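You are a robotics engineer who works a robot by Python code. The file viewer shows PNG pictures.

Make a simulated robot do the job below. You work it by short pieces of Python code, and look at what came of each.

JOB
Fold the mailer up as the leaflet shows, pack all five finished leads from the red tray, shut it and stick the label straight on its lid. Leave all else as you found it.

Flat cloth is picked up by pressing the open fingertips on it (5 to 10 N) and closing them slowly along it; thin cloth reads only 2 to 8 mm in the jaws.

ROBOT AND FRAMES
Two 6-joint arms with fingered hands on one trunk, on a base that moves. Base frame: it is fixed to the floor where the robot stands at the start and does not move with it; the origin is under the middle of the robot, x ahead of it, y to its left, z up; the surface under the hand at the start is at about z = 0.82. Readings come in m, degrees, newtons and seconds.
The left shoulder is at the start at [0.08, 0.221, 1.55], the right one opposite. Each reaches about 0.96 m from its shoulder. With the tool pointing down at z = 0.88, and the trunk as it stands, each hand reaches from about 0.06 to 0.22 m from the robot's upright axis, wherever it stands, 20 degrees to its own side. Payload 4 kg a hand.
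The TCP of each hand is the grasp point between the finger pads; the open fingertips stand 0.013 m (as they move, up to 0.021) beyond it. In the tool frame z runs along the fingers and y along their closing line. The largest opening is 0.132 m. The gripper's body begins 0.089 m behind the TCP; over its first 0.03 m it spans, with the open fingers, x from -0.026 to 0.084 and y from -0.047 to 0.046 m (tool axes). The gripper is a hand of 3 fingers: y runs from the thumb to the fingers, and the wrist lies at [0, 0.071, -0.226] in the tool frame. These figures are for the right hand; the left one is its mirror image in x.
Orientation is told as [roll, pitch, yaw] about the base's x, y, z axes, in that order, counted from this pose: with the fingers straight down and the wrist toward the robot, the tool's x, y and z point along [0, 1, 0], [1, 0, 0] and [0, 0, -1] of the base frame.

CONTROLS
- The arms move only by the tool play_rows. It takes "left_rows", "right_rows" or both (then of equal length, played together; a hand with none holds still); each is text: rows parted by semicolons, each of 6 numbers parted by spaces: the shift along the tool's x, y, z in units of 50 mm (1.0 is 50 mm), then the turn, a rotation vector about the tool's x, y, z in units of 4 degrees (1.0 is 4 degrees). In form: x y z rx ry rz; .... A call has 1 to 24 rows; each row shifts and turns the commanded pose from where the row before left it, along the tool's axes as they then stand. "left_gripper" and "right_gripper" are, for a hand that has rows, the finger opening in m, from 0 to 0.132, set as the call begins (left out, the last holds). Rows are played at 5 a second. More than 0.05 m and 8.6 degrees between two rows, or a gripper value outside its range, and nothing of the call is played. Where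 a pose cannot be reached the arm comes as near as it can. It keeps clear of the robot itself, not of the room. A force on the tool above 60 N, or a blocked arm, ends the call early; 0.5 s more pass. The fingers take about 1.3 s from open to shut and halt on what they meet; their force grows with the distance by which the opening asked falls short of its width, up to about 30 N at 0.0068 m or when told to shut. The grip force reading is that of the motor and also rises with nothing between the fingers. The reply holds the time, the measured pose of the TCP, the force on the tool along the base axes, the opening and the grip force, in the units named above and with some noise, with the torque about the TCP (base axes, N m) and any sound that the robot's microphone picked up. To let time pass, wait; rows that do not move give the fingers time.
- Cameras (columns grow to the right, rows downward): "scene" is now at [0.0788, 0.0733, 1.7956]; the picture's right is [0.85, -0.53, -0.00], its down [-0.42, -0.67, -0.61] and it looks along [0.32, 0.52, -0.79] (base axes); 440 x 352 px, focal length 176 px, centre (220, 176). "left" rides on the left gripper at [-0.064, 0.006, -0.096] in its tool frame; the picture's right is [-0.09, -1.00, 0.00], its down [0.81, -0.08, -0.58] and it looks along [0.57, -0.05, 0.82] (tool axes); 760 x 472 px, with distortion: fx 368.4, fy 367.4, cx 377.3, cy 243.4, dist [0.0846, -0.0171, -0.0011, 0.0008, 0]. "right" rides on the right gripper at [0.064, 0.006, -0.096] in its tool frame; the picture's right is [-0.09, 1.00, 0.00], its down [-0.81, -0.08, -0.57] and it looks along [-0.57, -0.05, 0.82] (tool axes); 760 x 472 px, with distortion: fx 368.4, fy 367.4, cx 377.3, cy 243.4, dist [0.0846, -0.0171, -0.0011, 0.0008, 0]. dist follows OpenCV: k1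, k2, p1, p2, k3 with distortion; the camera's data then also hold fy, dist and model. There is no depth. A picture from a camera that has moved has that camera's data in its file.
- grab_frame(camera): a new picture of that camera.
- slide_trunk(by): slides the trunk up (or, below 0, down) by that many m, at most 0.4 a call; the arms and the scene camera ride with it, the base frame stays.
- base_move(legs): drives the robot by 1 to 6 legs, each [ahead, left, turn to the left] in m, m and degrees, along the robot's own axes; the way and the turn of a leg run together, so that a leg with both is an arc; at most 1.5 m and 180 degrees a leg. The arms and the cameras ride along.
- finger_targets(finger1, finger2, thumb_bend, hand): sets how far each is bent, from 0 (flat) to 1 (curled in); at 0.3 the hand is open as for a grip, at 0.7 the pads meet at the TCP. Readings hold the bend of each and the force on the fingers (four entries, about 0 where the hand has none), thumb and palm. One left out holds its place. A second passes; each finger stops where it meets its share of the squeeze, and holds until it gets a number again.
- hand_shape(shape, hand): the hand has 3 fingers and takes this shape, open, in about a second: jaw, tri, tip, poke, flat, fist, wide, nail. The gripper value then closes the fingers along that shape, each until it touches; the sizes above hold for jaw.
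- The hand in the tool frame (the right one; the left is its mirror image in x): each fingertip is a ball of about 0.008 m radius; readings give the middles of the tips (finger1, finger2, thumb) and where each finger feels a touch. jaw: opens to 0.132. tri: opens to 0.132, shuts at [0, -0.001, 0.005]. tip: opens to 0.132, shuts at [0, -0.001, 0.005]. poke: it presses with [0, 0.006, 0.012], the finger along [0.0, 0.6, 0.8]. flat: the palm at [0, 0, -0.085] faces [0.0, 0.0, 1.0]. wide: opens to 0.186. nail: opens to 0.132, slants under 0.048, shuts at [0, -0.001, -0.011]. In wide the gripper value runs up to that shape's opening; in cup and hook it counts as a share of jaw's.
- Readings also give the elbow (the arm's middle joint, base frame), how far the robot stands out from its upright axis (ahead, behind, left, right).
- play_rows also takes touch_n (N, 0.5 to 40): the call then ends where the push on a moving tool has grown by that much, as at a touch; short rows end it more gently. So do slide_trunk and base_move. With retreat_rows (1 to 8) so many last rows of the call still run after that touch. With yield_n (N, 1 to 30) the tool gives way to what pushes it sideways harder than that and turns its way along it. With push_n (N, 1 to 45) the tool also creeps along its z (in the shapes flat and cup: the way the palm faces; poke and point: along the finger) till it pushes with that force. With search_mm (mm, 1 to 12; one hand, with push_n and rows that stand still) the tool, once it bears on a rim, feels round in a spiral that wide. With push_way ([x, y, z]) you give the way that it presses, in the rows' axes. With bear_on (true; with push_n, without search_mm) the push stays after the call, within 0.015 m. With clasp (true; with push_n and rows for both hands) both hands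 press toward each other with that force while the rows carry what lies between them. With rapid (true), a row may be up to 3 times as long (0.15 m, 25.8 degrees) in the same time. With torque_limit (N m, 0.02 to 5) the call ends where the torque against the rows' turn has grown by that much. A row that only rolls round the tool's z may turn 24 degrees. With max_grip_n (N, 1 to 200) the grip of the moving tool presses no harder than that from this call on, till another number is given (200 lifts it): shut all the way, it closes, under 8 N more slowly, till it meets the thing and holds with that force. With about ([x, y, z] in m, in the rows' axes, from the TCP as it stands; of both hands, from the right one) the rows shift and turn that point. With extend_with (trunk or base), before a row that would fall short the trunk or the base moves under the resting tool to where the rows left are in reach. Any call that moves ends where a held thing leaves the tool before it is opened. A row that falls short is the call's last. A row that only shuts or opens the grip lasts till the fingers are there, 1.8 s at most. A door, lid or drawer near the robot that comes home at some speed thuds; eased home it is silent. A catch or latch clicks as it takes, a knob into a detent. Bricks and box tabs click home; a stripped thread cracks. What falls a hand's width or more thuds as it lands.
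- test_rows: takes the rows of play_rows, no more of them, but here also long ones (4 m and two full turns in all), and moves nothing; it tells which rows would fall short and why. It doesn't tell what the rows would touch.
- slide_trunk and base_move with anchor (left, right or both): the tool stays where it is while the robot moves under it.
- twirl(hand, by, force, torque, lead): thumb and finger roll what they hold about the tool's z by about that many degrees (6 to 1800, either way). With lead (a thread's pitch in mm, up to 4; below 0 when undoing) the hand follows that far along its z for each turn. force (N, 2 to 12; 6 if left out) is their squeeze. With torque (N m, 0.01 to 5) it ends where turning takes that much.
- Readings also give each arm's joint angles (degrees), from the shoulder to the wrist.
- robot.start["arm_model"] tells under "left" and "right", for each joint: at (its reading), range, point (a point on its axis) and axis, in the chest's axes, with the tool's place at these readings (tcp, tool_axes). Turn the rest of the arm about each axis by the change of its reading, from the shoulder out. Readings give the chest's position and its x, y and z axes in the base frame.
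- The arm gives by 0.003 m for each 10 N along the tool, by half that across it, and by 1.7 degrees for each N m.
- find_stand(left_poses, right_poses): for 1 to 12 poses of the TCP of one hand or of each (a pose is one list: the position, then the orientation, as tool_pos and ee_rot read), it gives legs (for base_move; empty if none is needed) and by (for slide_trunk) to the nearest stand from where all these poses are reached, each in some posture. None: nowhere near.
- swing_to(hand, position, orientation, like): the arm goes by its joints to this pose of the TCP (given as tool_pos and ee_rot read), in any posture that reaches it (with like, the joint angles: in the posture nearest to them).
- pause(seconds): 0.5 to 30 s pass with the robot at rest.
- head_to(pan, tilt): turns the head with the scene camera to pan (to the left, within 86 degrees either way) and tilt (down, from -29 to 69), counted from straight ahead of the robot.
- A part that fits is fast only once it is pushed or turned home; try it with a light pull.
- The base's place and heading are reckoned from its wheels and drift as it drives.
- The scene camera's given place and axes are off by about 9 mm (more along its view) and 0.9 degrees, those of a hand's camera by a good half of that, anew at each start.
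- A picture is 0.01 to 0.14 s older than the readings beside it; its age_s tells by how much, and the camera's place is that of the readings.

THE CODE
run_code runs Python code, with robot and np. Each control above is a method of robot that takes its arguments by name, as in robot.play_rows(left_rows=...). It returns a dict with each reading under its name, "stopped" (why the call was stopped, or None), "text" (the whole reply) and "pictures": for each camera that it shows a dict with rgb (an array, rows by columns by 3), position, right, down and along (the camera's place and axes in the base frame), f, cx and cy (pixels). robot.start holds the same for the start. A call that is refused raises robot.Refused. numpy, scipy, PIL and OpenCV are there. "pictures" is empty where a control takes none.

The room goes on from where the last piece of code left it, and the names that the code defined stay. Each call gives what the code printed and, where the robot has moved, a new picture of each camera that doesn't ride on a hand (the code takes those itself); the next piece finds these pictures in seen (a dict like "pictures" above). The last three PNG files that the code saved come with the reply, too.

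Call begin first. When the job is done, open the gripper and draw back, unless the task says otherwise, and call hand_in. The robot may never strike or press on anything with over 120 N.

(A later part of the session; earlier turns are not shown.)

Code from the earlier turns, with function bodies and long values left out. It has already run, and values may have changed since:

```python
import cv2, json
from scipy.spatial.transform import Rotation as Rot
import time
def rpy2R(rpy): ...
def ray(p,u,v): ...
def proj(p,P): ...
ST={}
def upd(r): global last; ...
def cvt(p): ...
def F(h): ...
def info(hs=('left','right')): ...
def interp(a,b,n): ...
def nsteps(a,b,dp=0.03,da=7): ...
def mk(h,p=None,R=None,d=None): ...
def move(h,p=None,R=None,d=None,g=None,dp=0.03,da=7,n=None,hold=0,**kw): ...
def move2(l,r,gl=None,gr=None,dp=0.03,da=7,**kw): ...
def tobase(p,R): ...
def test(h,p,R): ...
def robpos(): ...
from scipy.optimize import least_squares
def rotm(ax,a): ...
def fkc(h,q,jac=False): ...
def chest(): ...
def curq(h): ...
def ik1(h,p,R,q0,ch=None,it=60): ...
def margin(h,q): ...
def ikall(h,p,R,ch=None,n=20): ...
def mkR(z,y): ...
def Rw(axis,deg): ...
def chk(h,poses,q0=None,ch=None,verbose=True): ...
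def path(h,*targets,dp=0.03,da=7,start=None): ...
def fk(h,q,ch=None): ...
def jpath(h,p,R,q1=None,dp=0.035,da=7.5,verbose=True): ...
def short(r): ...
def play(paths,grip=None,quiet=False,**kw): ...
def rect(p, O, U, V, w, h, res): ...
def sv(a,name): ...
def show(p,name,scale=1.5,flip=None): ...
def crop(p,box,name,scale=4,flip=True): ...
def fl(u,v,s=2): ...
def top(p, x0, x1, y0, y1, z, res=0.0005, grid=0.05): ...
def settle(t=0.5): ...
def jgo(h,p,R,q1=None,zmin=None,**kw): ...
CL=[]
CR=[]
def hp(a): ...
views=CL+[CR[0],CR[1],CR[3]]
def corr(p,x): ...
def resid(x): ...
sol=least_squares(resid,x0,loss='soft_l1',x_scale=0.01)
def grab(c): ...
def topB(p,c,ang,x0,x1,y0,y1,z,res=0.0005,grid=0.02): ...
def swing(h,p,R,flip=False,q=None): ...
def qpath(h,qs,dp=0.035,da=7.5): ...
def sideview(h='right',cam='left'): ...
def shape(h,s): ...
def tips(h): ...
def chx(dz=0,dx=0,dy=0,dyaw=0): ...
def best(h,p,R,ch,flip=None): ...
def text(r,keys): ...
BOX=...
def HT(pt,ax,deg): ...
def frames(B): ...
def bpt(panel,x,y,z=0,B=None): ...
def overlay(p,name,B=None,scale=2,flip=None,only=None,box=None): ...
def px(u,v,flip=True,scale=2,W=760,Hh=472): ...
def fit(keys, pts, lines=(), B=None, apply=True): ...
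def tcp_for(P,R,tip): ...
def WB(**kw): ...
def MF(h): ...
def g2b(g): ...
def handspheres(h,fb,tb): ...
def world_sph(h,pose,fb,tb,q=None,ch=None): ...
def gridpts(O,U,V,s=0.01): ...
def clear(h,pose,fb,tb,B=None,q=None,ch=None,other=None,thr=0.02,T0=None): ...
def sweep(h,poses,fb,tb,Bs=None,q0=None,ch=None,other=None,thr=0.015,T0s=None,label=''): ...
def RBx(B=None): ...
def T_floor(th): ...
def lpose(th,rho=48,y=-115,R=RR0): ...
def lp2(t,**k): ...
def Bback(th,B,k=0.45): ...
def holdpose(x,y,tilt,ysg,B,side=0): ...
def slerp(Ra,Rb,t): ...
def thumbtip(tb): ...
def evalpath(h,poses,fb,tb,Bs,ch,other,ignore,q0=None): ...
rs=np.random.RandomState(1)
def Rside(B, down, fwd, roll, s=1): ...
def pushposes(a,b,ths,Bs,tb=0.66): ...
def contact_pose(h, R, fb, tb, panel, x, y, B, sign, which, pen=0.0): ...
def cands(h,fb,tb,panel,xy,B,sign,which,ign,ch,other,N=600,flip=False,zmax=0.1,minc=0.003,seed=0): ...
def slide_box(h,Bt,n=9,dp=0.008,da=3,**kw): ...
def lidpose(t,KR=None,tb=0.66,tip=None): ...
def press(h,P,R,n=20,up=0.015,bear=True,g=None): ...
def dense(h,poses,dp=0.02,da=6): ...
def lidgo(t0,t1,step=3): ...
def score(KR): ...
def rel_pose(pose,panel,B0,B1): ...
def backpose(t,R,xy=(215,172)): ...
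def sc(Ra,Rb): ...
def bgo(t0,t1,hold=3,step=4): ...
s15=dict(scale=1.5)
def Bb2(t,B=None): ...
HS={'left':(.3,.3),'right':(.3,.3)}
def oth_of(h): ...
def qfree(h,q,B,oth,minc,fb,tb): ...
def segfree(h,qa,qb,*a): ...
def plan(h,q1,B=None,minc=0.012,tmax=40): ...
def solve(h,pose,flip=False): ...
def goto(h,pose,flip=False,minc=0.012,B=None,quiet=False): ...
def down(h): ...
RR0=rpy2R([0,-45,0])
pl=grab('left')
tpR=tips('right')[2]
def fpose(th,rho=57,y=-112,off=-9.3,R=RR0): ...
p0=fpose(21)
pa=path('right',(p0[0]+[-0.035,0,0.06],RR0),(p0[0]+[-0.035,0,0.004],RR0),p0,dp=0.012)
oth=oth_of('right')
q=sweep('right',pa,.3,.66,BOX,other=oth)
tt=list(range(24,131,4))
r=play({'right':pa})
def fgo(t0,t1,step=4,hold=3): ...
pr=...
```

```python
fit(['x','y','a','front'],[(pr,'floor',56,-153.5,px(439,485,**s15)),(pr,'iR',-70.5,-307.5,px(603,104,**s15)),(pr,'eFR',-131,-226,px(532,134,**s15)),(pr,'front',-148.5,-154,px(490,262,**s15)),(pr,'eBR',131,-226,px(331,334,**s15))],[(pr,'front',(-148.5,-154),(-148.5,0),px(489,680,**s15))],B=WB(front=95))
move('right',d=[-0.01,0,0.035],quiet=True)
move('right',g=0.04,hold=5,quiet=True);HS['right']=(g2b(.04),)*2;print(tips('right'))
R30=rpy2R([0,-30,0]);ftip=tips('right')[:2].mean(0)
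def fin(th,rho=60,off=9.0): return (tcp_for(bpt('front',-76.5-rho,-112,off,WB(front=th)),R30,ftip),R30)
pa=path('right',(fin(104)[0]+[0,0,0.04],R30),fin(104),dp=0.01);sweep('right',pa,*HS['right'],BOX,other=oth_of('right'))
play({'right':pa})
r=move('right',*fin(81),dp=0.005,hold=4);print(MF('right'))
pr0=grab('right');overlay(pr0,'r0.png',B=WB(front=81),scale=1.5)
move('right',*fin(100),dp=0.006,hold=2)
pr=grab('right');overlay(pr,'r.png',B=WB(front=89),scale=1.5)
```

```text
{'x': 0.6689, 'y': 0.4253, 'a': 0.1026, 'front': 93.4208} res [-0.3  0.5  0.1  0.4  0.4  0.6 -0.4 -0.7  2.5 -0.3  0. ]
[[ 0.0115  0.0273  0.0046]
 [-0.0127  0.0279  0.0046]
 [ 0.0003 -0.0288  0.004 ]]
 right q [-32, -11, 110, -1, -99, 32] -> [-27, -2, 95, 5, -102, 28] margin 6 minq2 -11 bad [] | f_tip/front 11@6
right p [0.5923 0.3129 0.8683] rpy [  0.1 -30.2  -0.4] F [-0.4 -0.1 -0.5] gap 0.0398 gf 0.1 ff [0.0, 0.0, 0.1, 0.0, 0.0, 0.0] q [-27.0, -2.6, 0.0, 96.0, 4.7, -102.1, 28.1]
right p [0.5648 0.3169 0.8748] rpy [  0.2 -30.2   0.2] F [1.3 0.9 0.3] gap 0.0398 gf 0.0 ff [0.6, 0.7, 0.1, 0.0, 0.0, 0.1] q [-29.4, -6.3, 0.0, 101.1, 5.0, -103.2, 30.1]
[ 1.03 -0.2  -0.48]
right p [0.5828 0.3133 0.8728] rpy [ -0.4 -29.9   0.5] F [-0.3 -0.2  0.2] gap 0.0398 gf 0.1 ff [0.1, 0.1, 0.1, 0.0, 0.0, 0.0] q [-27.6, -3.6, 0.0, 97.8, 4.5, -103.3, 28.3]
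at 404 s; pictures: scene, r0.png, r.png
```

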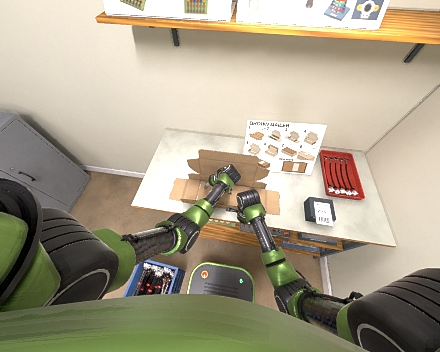

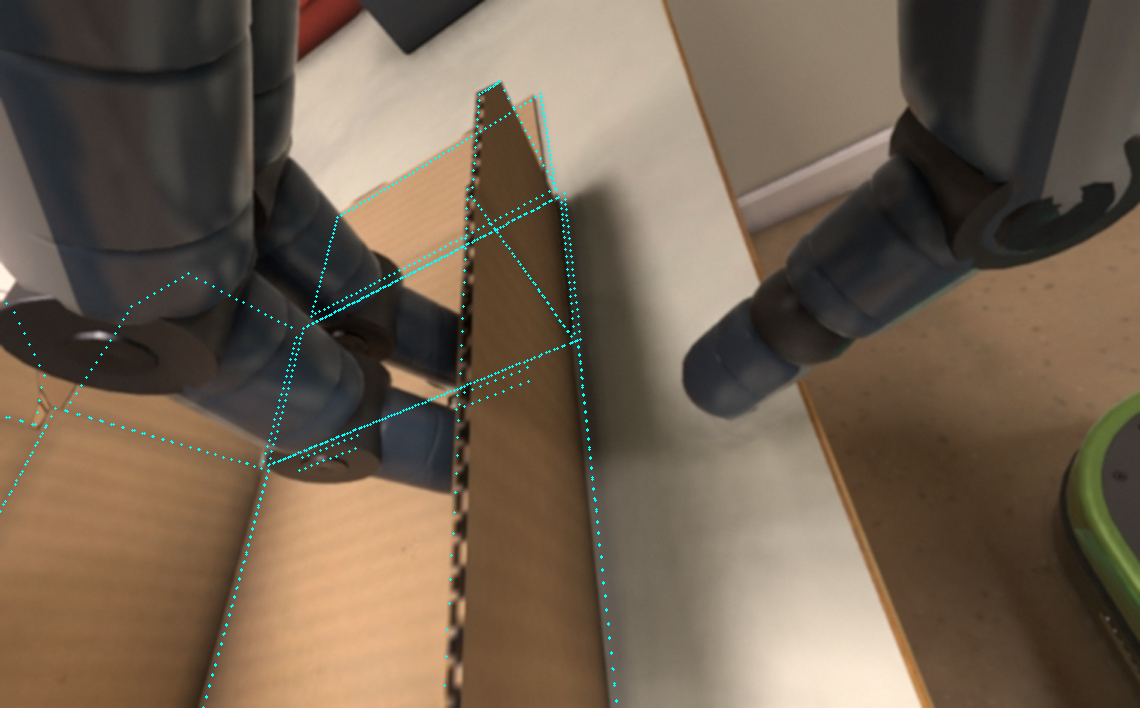

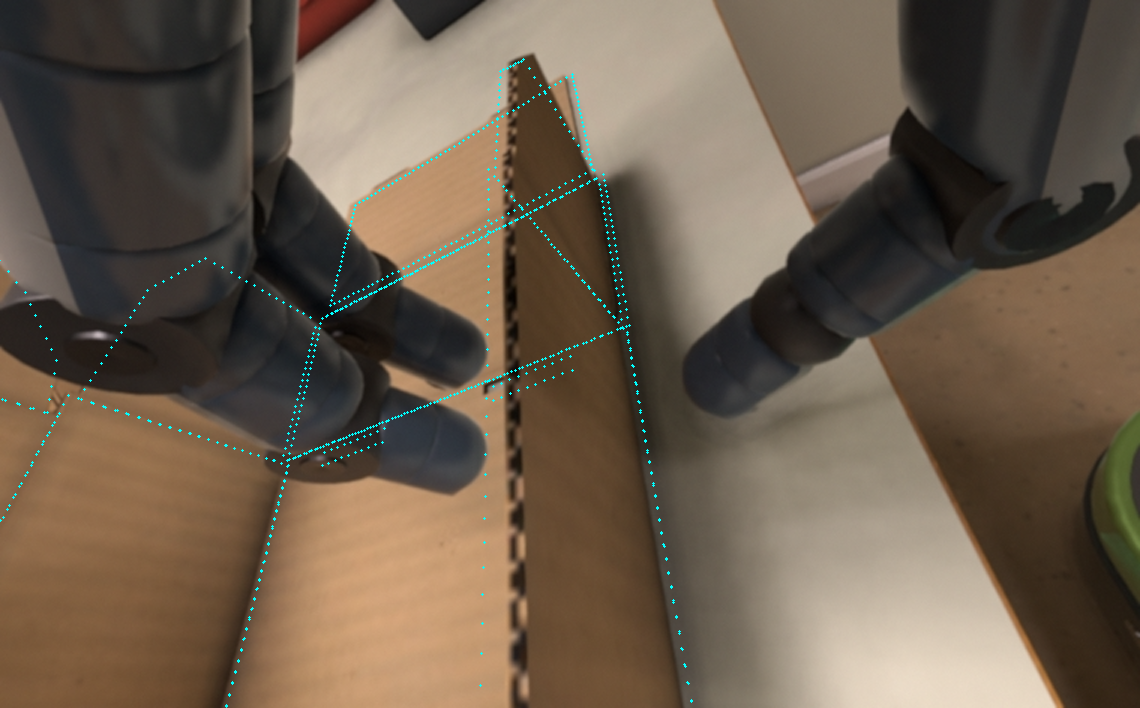

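```python
BOX['front']=84.5
move('right',d=[0,0,0.05],quiet=True)
move('right',[0.58,0.22,0.96],rpy2R([0,-40,0]),g=0.132,hold=4,quiet=True)
shape('right','flat');settle(1.5);print(tips('right'));HS['right']=('flat',0)
def optR(h,sh,keyfn,ts,tk,Rk,which,ign,q0,tmax=15,other=None,ch=None,cmax=10,pen=0.02,flip=False):
    def Rat(t,Rk):
        if len(tk)==1: return Rk[0]
        i=min(max(np.searchsorted(tk,t)-1,0),len(tk)-2);u=np.clip((t-tk[i])/(tk[i+1]-tk[i]),0,1);return slerp(Rk[i],Rk[i+1],u)
    def pose(t,Rk):
        pan,x,y,B,sg=keyfn(t)[:5];return contact_pose(h,Rat(t,Rk),*sh,pan,x,y,B,sg,which)
    def Bat(t):
        k=keyfn(t);return k[5] if len(k)>5 else k[3]
    Bs=[Bat(t) for t in ts]
    def sc(Rk):
        e=evalpath(h,[pose(t,Rk) for t in ts],*sh,Bs,ch,other,ign,q0=np.array(q0,float))
        if e is None: return -999,None
        d=sum(np.degrees(Rot.from_matrix(Rk[i].T@Rk[i+1]).magnitude()) for i in range(len(Rk)-1))
        return min(e['cl']*1000,cmax)*2+min(e['wm'],15)-pen*d+min(0,e['mq2']+18),e
    sb,eb=sc(Rk);t0=time.time()
    while time.time()-t0<tmax:
        K=list(Rk);d=Rot.from_rotvec(rs.normal(0,rs.choice([.04,.12,.3]),3)).as_matrix()
        if rs.rand()<.35: K=[d@k for k in K]
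        else: i=rs.randint(len(K));K[i]=d@K[i]
        s_,e=sc(K)
        if s_>sb: Rk,sb,eb=K,s_,e
    print('score %.1f'%sb,eb and {k:(np.round(v,3) if k!='ck' else v) for k,v in eb.items()})
    for R in Rk: print('  z',(RBx().T@R[:,2]).round(2),'y',(RBx().T@R[:,1]).round(2))
    f=lambda t:pose(t,Rk)
    f.Rk=Rk;f.B=Bat;f.q0=None if eb is None else ik1(h,*pose(ts[0],Rk),np.array(q0,float),ch)[0];return f
def earkey(name,rest=0):
    s=1 if name[2]=='L' else -1;sx=-1 if name[1]=='F' else 1
    def k(t): return (name,sx*(76.5+44),s*(154+np.interp(t,[0,60],[58,50])),WB(**{name:t}),-1,WB(**{name:max(t,rest)}))
    return k
oth=oth_of('right');ts=[-14,0,30,60,90,110,130]
eFR=optR('right',('flat',0),earkey('eFR'),ts,[0,130],[mkR([.25,.3,-1],[0,-1,0])]*2,['f_tip'],['f_tip/eFR','t_tip/eFR','f_mid/eFR'],[-10,0,90,40,-70,90],other=oth)
BOX['eFR']=94
eBR=optR('right',('flat',0),earkey('eBR'),ts,[0,130],[mkR([.2,.7,-1],[0,-1,0])]*2,['f_tip'],['f_tip/eBR','t_tip/eBR','f_mid/eBR'],[-10,0,90,40,-70,90],other=oth)
BOX['eFR']=0
```

```text
[[ 0.0112  0.0242  0.0162]
 [-0.0122  0.0237  0.0157]
 [ 0.0006  0.0225  0.0027]]
score 35.0 {'cl': np.float64(0.012), 'ck': 't_mid/eFR', 'wm': np.float64(17.911), 'mq2': np.float64(-11.545), 'q0': array([-10.,   0.,  90.,  40., -70.,  90.]), 'q1': array([  1.451,  -0.939,  85.813,  72.382, -81.852,  68.996])}
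  z [ 0.27  0.52 -0.81] y [ 0.12 -0.85 -0.51]
  z [ 0.28  0.51 -0.82] y [ 0.12 -0.86 -0.49]
score 23.8 {'cl': np.float64(0.006), 'ck': 'f_tip/eFR', 'wm': np.float64(12.121), 'mq2': np.float64(10.853), 'q0': array([-10.,   0.,  90.,  40., -70.,  90.]), 'q1': array([  5.538,  11.631,  63.125,  73.697, -97.191,  38.078])}
  z [ 0.26  0.61 -0.75] y [ 0.48 -0.76 -0.44]
  z [ 0.3   0.66 -0.69] y [ 0.51 -0.72 -0.46]
at 409 s; pictures: scene
```

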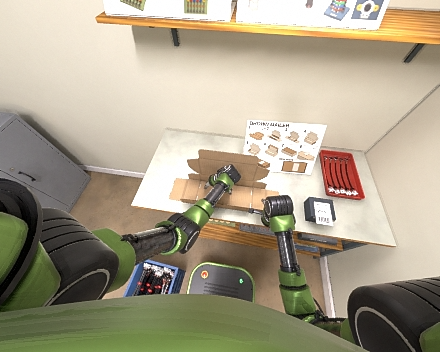

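```python
def run(h,f,t0,t1,step=6,hold=3,dp=0.012,quiet=False,**kw):
    ts=list(np.arange(t0,t1,step*np.sign(t1-t0))[1:])+[t1]
    ps=dense(h,[f(t) for t in ts],dp=dp,da=5)
    r=play({h:ps+[ps[-1]]*hold},quiet=quiet,**kw)
    if hold>1 and h+'_mean force' in last: print('mean',MF('left'),MF('right'))
    return r
def lift(pose,d): return (pose[0]+np.array(d,float),pose[1])
oth=oth_of('right')
pa=path('right',lift(eFR(-16),[0,0,0.05]),eFR(-16),start=lift(eFR(-16),[0,0,0.06]),dp=0.01);sweep('right',pa,'flat',0,BOX,q0=eFR.q0,other=oth)
goto('right',lift(eFR(-16),[0,0,0.05]))
move('right',*eFR(-16),dp=0.012,quiet=True)
pr=grab('right');overlay(pr,'r0.png',scale=1.5)
run('right',eFR,-16,130,step=7)
settle(5);print(MF('right'))
pr=grab('right');overlay(pr,'r1.png',B=WB(eFR=130),scale=1.5)
run('right',eFR,130,65,step=8)
pr=grab('right');overlay(pr,'r2.png',B=WB(eFR=94),scale=1.5)
```

```text
right q [18, -13, 104, 72, -100, 70] -> [18, -12, 94, 71, -97, 62] margin 15 minq2 -13 bad [] | f_tip/eFR 14@3
right n 15 min [0.5486 0.2191 0.9144] max [0.5755 0.236  0.9518]
right p [0.5456 0.2321 0.9371] rpy [ 19.6  30.2 -81.8] F [1.3 0.2 0.3] gap 0.0 gf 0.1 ff [0.1, 0.0, 0.0, 0.0, 0.0, 0.1] q [18.5, -13.3, 0.0, 104.0, 72.4, -100.5, 69.8]
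right p [0.6354 0.3107 0.9017] rpy [ 20.1  29.8 -82. ] F [ 1.3 -2.5  0.5] gap 0.0 gf 0.2 ff [0.0, 0.1, 0.1, 0.1, 0.0, 0.1] q [2.0, -1.5, 0.0, 86.7, 72.7, -82.5, 69.1]
mean [-0.66  2.51 25.42] [ 0.81 -2.25  0.79]
[ 0.81 -2.13  0.61]
right p [0.61   0.2556 0.893 ] rpy [ 20.2  29.9 -82. ] F [0.  0.5 0. ] gap 0.0 gf 0.1 ff [0.1, 0.0, 0.0, 0.1, 0.0, 0.0] q [11.2, -4.2, 0.0, 88.2, 72.2, -90.9, 65.1]
mean [-0.27  1.66 25.32] [-0.01  0.01 -0.04]
at 429 s; pictures: scene, r0.png, r1.png, r2.png
```

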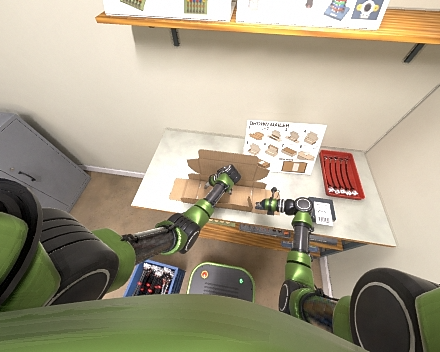

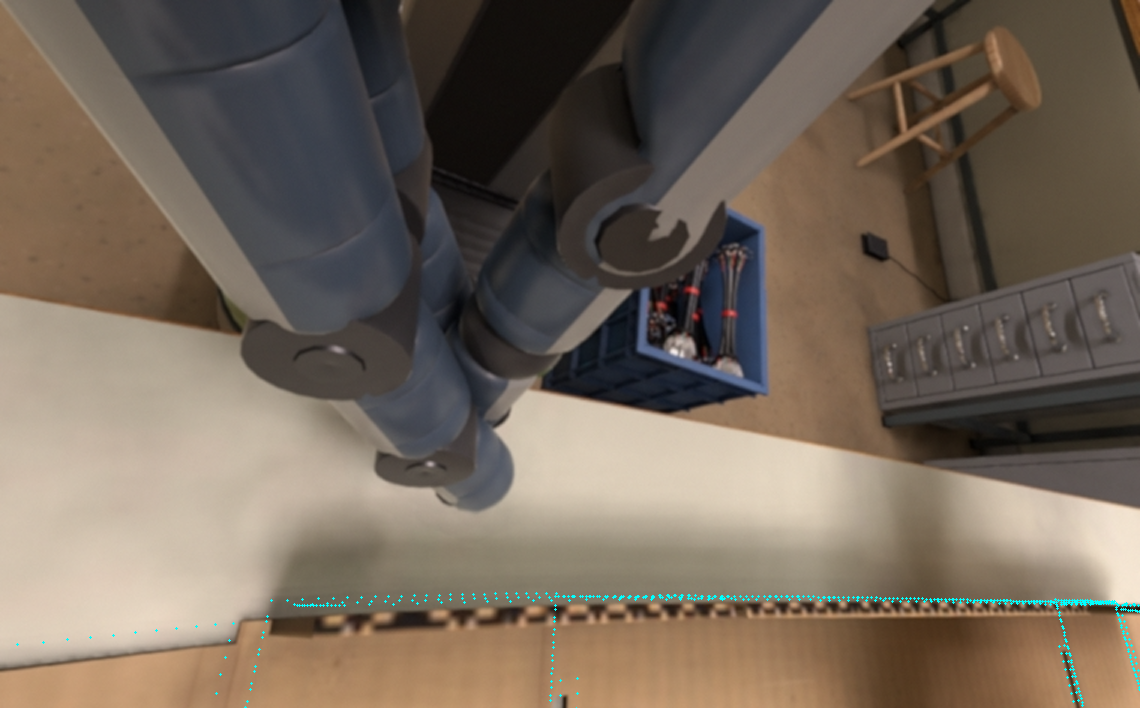

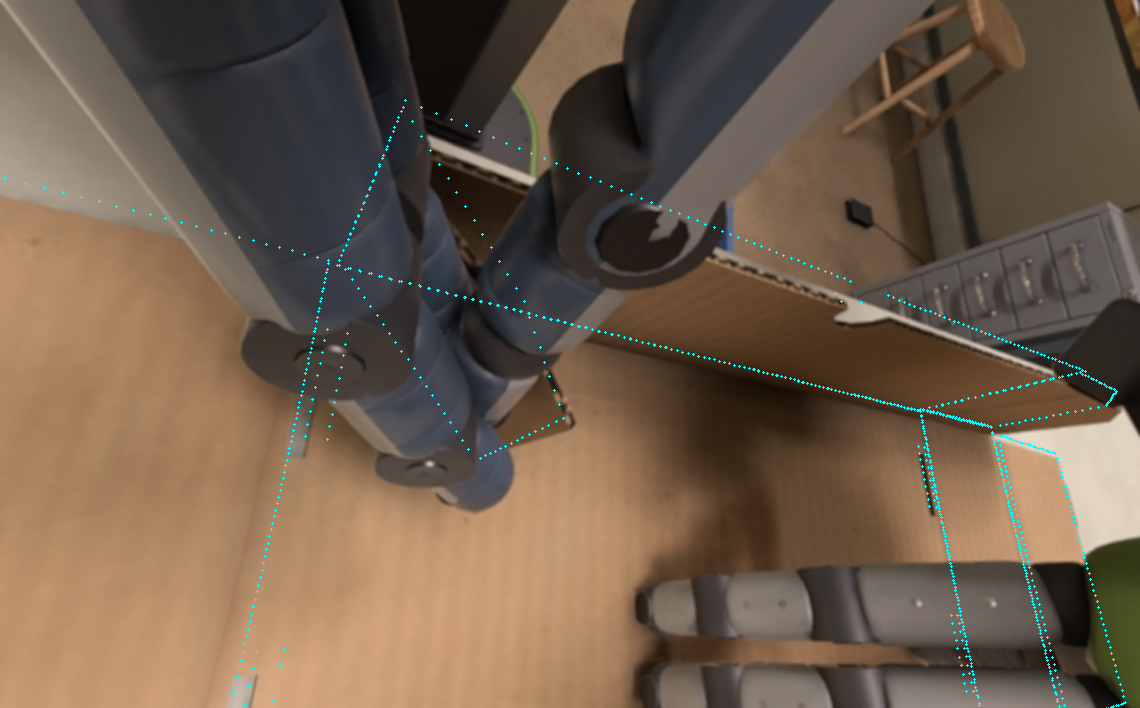

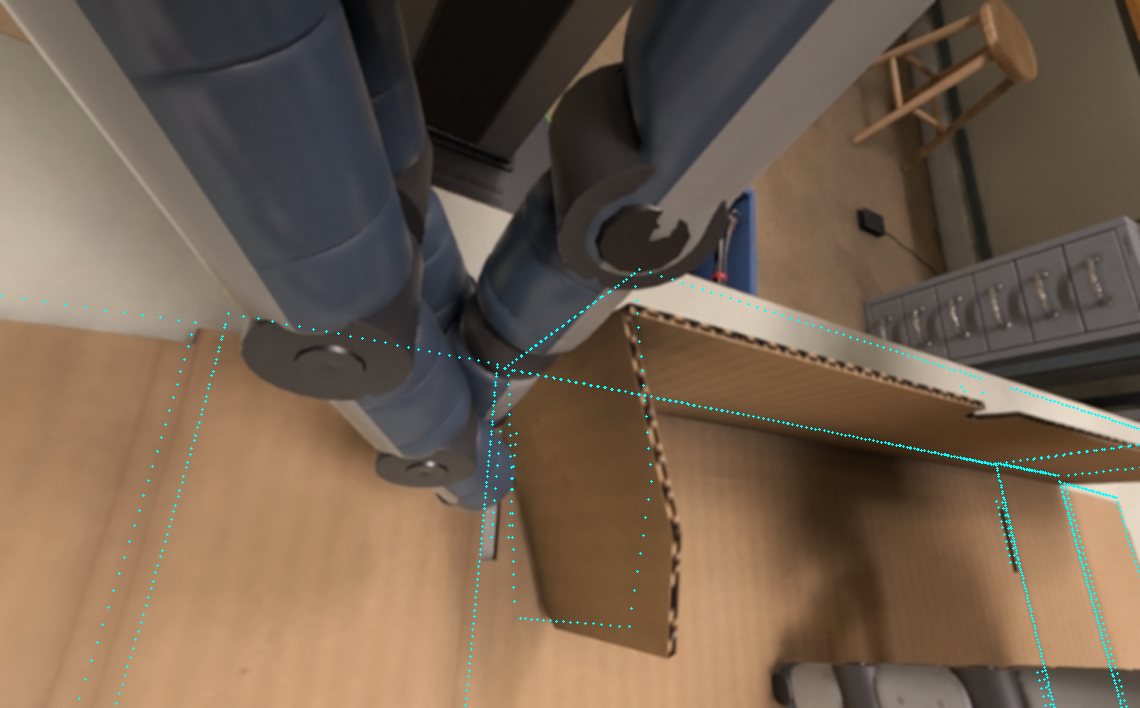

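```python
pl=grab('left')
fit(['x','y','a','front','eFR'],[(pr,'floor',-25,-148,px(497,559,**s15)),(pr,'sR',-77.5,-230,px(199,329,**s15)),(pr,'front',-148.5,-154,px(630,308,**s15)),(pr,'eFR',-131,-226,px(673,656,**s15)),(pr,'front',-148.5,-10,px(983,403,**s15)),(pr,'floor',-25,148,px(1013,571,**s15)),(pr,'eFR',-83,-226,px(556,627,**s15))],B=WB(eFR=100))
overlay(pr,'r0.png',scale=1.5);overlay(pl,'l.png',scale=1.5)
oth=oth_of('right');ts=[-14,0,30,60,90,110,126]
eBR=optR('right',('flat',0),earkey('eBR'),ts,[0,130],eBR.Rk,['f_tip'],['f_tip/eBR','t_tip/eBR','f_mid/eBR'],eBR.q0,other=oth,tmax=8)
ex=RBx()
pa=path('right',lift(eBR(-16),ex@[0,-0.04,0.02]),eBR(-16),start=lift(eBR(-16),ex@[0,-0.05,0.03]),dp=0.01);sweep('right',pa,'flat',0,BOX,q0=eBR.q0,other=oth)
```

```text
{'x': 0.6741, 'y': 0.4225, 'a': 0.3851, 'front': 87.965, 'eFR': 107.7301} res [ 0.  -0.2 -4.8 -3.1  1.1  0.2  2.   1.   0.4 -1.   2.2 -0.  -0.7 -0. ]
score 31.7 {'cl': np.float64(0.01), 'ck': 't_mid/eFR', 'wm': np.float64(11.926), 'mq2': np.float64(8.409), 'q0': array([ 11.396,  31.939,  36.386,  67.389, -99.487,  33.182]), 'q1': array([  4.321,   8.409,  69.579,  72.026, -91.089,  43.29 ])}
  z [ 0.27  0.63 -0.72] y [ 0.54 -0.72 -0.43]
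  z [ 0.36  0.58 -0.74] y [ 0.43 -0.8  -0.42]
 right q [16, 35, 34, 65, -106, 28] -> [12, 37, 27, 66, -100, 24] margin 9 minq2 35 bad [] | t_prox/dR 10@6, f_mid/eBR 12@6, f_tip/eBR 13@6
at 429 s; pictures: r0.png, l.png
```

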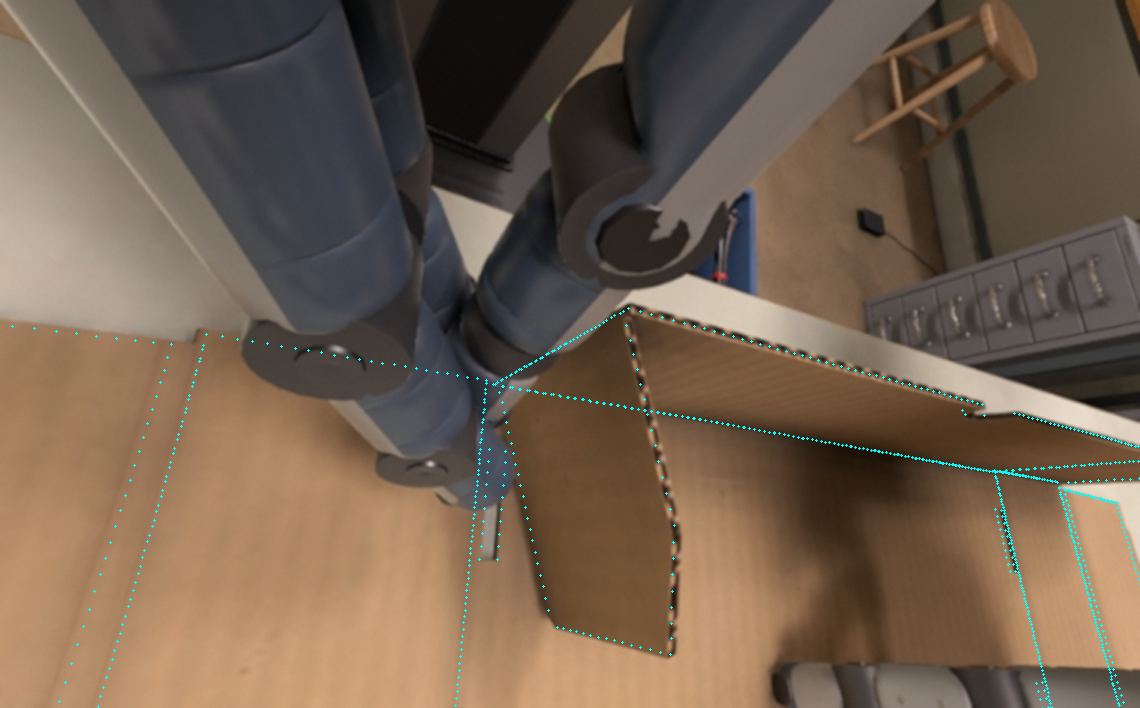

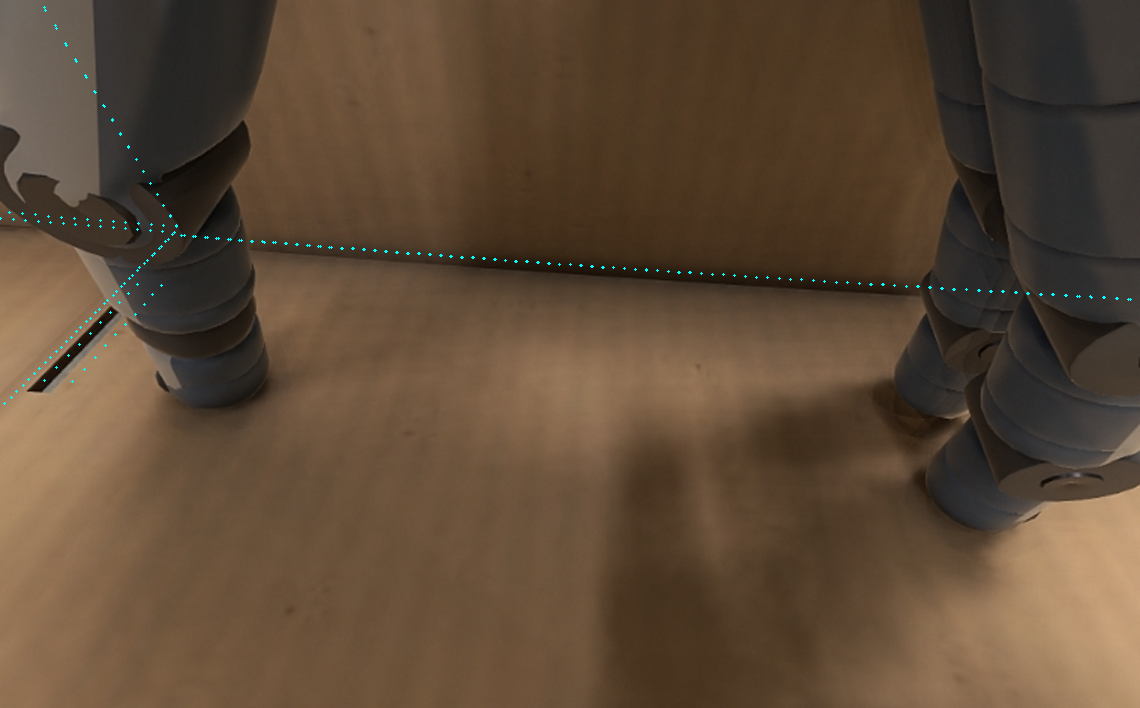

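```python
def tipdraw(h,name):
    p=grab(h);a=cv2.resize(p['rgb'].astype(np.uint8),None,fx=2,fy=2,interpolation=cv2.INTER_CUBIC)
    for t in tips(h):
        P=ST[h][0]+ST[h][1]@t;d=P-p['position'];e1=np.cross(d,[0,0,1]);e1/=np.linalg.norm(e1);e2=np.cross(d,e1);e2/=np.linalg.norm(e2)
        for u,v in (proj(p,[P+0.008*(e1*np.cos(w)+e2*np.sin(w)) for w in np.linspace(0,6.28,40)])+.5)*2-.5: cv2.circle(a,(int(round(u)),int(round(v))),1,(0,255,255),-1)
    sv(np.ascontiguousarray(a[::-1,::-1]),name)
settle();tipdraw('left','l.png');tipdraw('right','r.png');info()
```

```text
left p [0.6975 0.4643 0.8349] rpy [  8.3  -1.1 -91.2] F [-0.6  2.9 24.8] gap 0.1318 gf 0.0 ff [11.7, 0.0, 0.0, 0.0, 13.9, 0.0] q [-23.2, 18.8, 0.0, 62.2, -38.6, -90.6, -62.1]
right p [0.6099 0.2559 0.8931] rpy [ 20.2  29.9 -82. ] F [-0.4 -0.4  0.2] gap 0.0 gf 0.0 ff [0.0, 0.0, 0.0, 0.0, 0.0, 0.1] q [11.2, -4.2, 0.0, 88.2, 72.2, -90.9, 65.1]
at 429 s; pictures: scene, l.png, r.png
```

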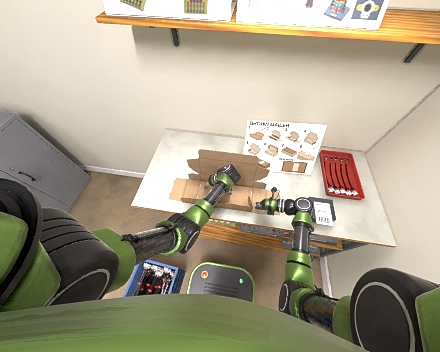

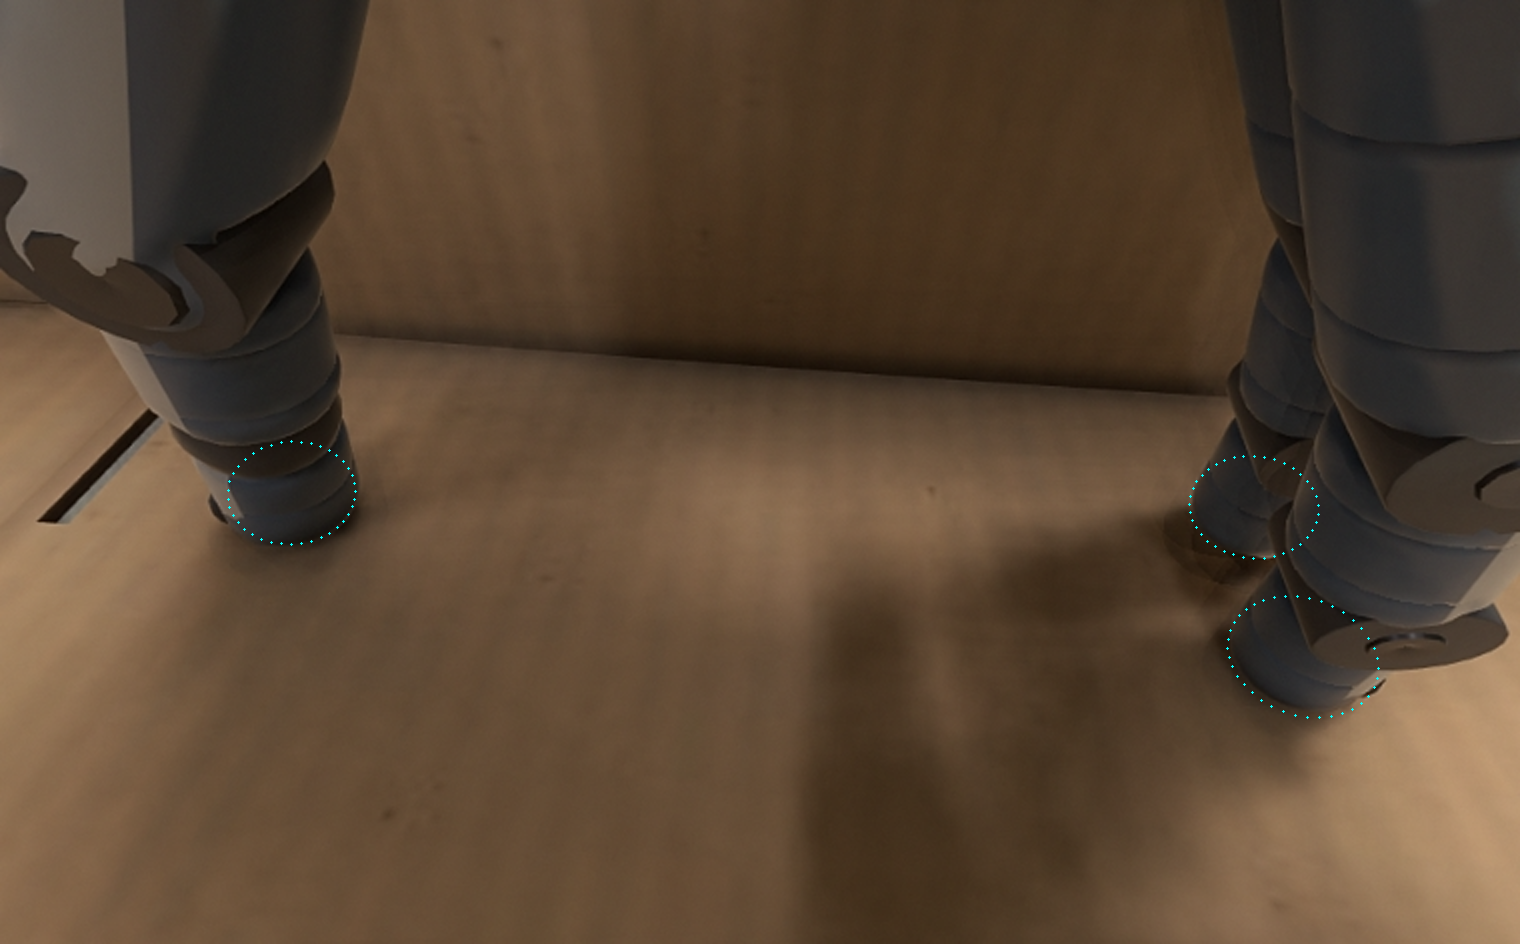

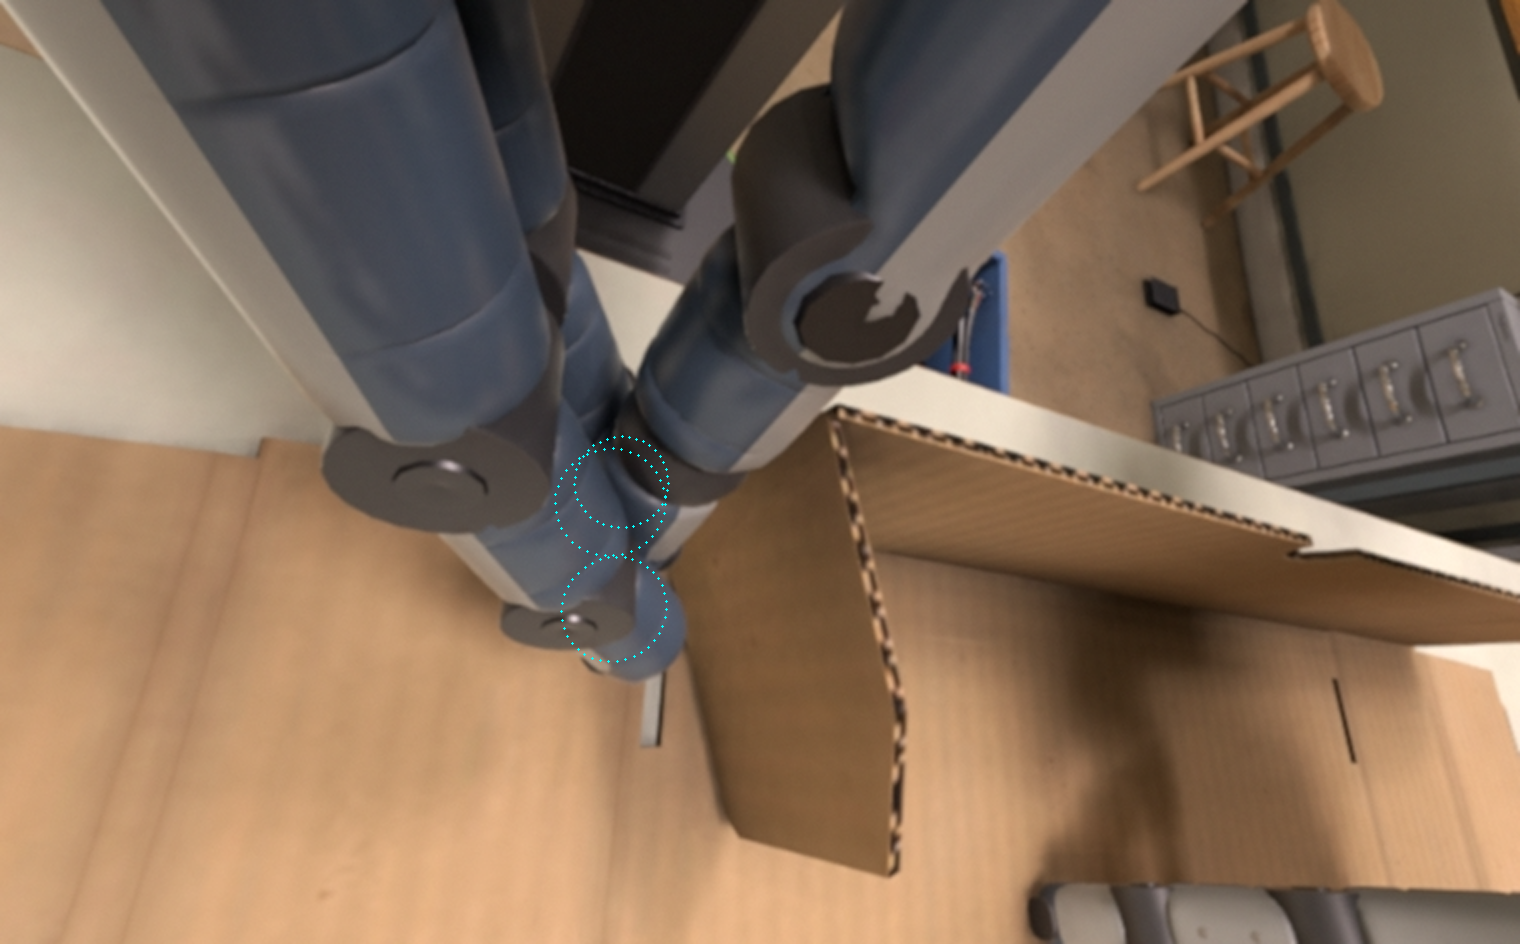

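```python
sil={'right':[(0,px(228,697)),(0,px(315,632)),(1,px(300,541)),(1,px(356,490)),(2,px(1280,535)),(2,px(1208,480))],
     'left':[(0,px(1320,711)),(0,px(1234,648)),(1,px(1255,555)),(1,px(1192,500)),(2,px(288,545)),(2,px(357,487))]}
TP={'right':np.array([[0.012,0.074,0.0047],[-0.012,0.074,0.0047],[0,-0.0747,0.0037]]),'left':np.array([[-0.012,0.074,0.0047],[0.012,0.074,0.0047],[0,-0.075,0.0037]])}
def silres(x):
    r=[]
    for h,p,xx in (('left',CL[1],x[:6]),('right',CR[0],x[6:12])):
        q=corr(p,xx)
        for i,uv in sil[h]:
            o,d=ray(q,*uv);P=p['tool'][0]+p['tool'][1]@TP[h][i];r.append((np.linalg.norm(np.cross(P-o,d))-0.008)/0.0004)
    return np.array(r)
print(silres(sol.x).round(1))
_views=views
def resid2(x): return np.r_[resid(x),silres(x),(x[12]-0.8245)/0.0005]
sol2=least_squares(resid2,sol.x,loss='soft_l1',x_scale=0.01)
print(sol.x[:13],sol2.x[:13],np.sqrt(np.mean(resid(sol2.x)**2)),silres(sol2.x).round(1))
CAL={'left':sol2.x[:6].copy(),'right':sol2.x[6:12].copy()}
pr=grab('right');pl=grab('left')
fit(['x','y','a','front','eFR'],[(pr,'floor',-25,-148,px(497,559,**s15)),(pr,'sR',-77.5,-230,px(199,329,**s15)),(pr,'front',-148.5,-154,px(630,308,**s15)),(pr,'eFR',-131,-226,px(673,656,**s15)),(pr,'front',-148.5,-10,px(983,403,**s15)),(pr,'floor',-25,148,px(1013,571,**s15)),(pr,'eFR',-83,-226,px(556,627,**s15))])
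overlay(pl,'l.png',scale=1.5);tipdraw('right','r.png')
```

```text
[ 0.8  1.2  2.3  0.6  4.2  0.3 -5.1 -0.8 -3.  -1.3 -2.3  3.5]
[ 0.0025  0.0048  0.0046 -0.0037 -0.0061 -0.0036  0.0018  0.0025  0.0059 -0.0001  0.007  -0.0045  0.824 ] [ 0.0024  0.006   0.0042 -0.0011 -0.0055 -0.0032  0.0004  0.0011  0.005  -0.0037  0.0101 -0.0047  0.8244] 0.38602910683889086 [-1.1  0.1  0.2 -0.2  2.  -0.3 -1.9  0.1  0.  -0.3  0.3  0.3]
{'x': 0.6749, 'y': 0.4241, 'a': 0.5179, 'front': 87.7169, 'eFR': 107.4581} res [-0.4 -0.2 -7.2 -4.6  2.1 -0.1  2.9  2.2  1.8 -0.7  1.8 -0.3 -0.6 -0. ]
at 429 s; pictures: l.png, r.png
```

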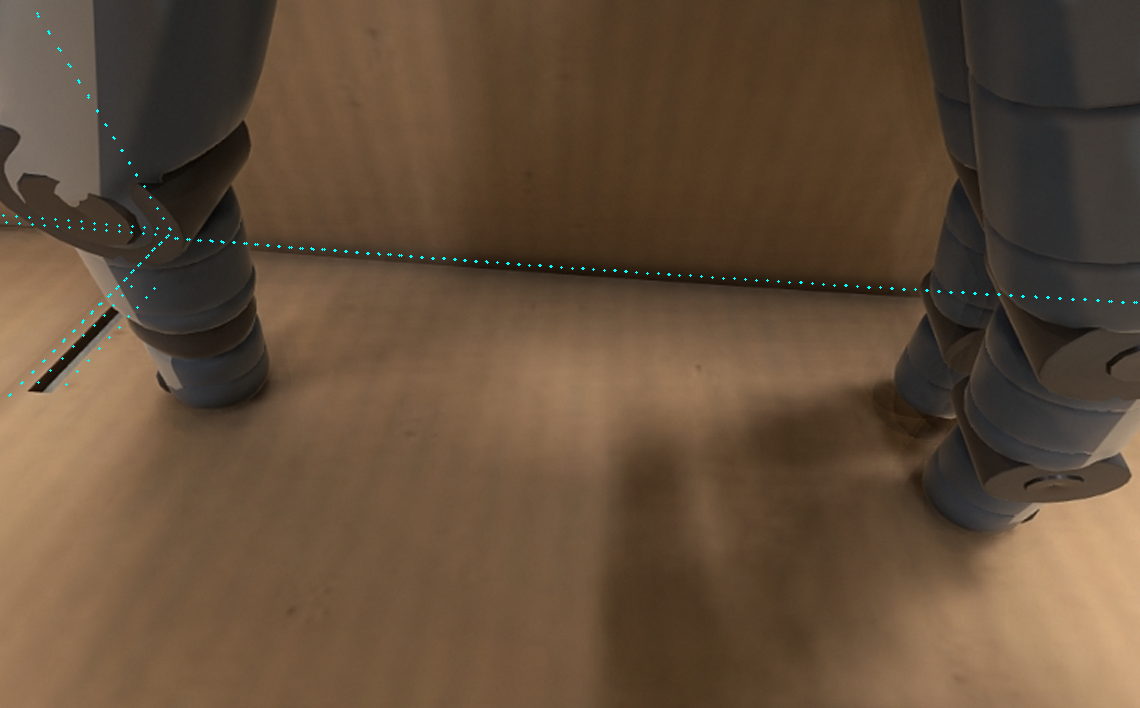

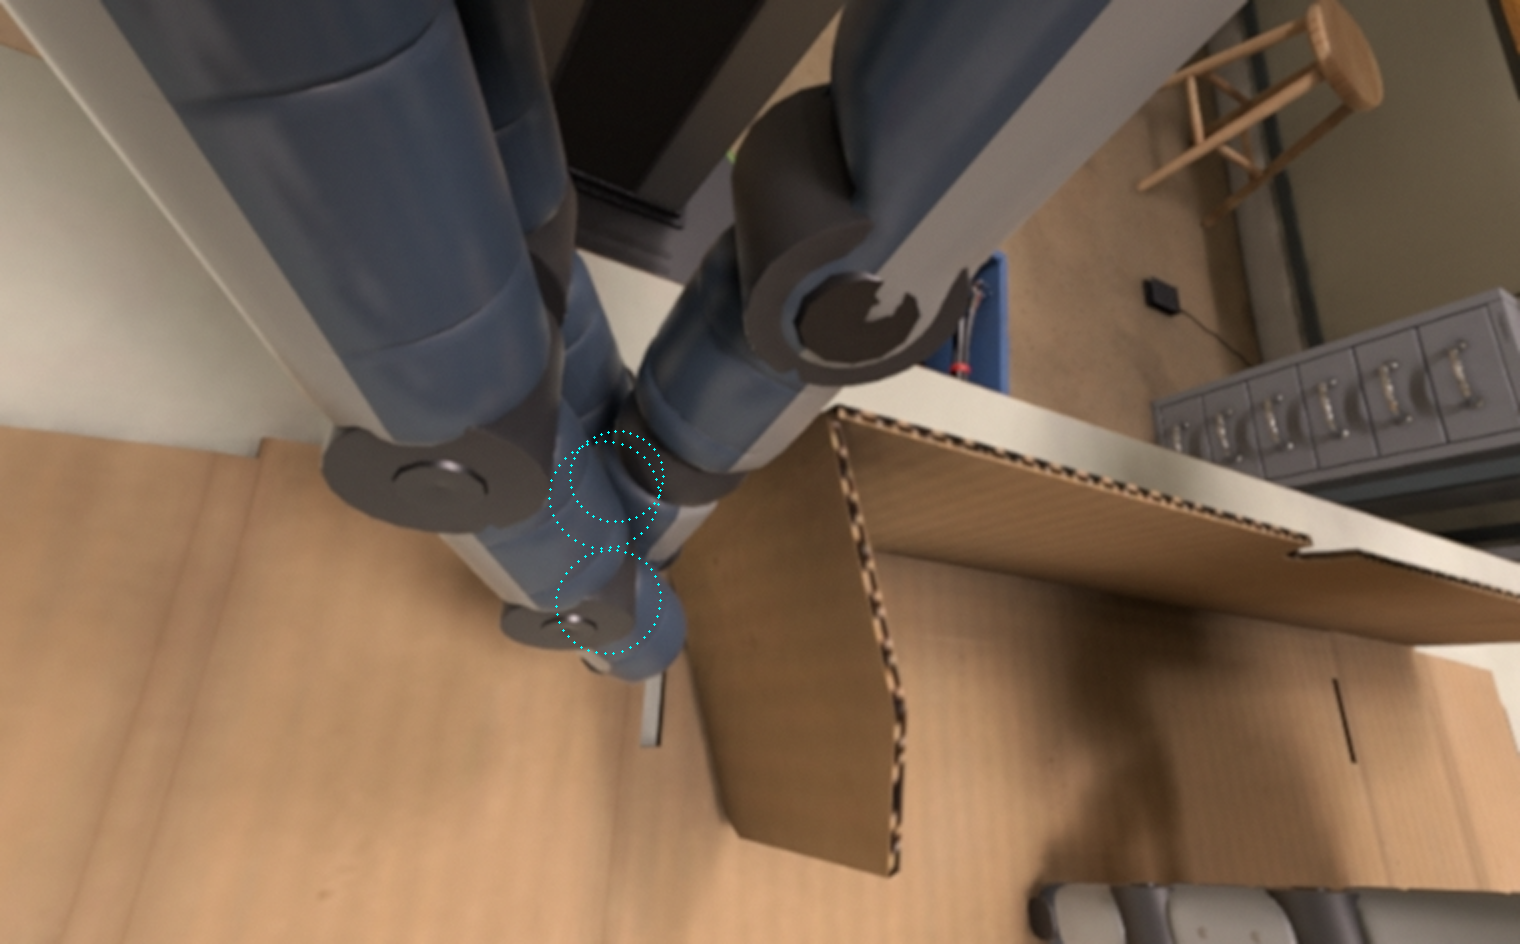

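```python
def camtool(h):
    p=cvt(robot.grab_frame(camera=h)['pictures'][h]);P,R=ST[h]
    print(h,R.T@(p['position']-P),R.T@p['right'],R.T@p['down'],R.T@p['along'])
camtool('right');print(tips('right'))
p=CR[0];P,R=p['tool'];print(R.T@(p['position']-P),R.T@p['right'],R.T@p['down'],R.T@p['along'])
move('right',d=[0,-0.05,0.1],quiet=True)
shape('right','jaw');settle(1);HS['right']=(.3,.3);camtool('right');print(tips('right'))
tipdraw('right','r.png');pr=grab('right');overlay(pr,'r2.png')
```

```text
right [ 0.066   0.0032 -0.0963] [-0.0919  0.9958  0.0004] [-0.8152 -0.0751 -0.5742] [-0.5718 -0.0531  0.8186]
[[ 0.0112  0.0242  0.0162]
 [-0.0122  0.0237  0.0157]
 [ 0.0007  0.0227  0.0015]]
[ 0.0609  0.0072 -0.0965] [-0.0928  0.9957  0.0015] [-0.8146 -0.075  -0.5751] [-0.5726 -0.0546  0.818 ]
right [ 0.0639  0.0026 -0.0981] [-0.0927  0.9957  0.0017] [-0.8147 -0.0749 -0.575 ] [-0.5724 -0.0547  0.8182]
[[ 0.0113  0.0733  0.006 ]
 [-0.0125  0.0738  0.0053]
 [ 0.0002 -0.075   0.004 ]]
at 432 s; pictures: scene, r.png, r2.png
```

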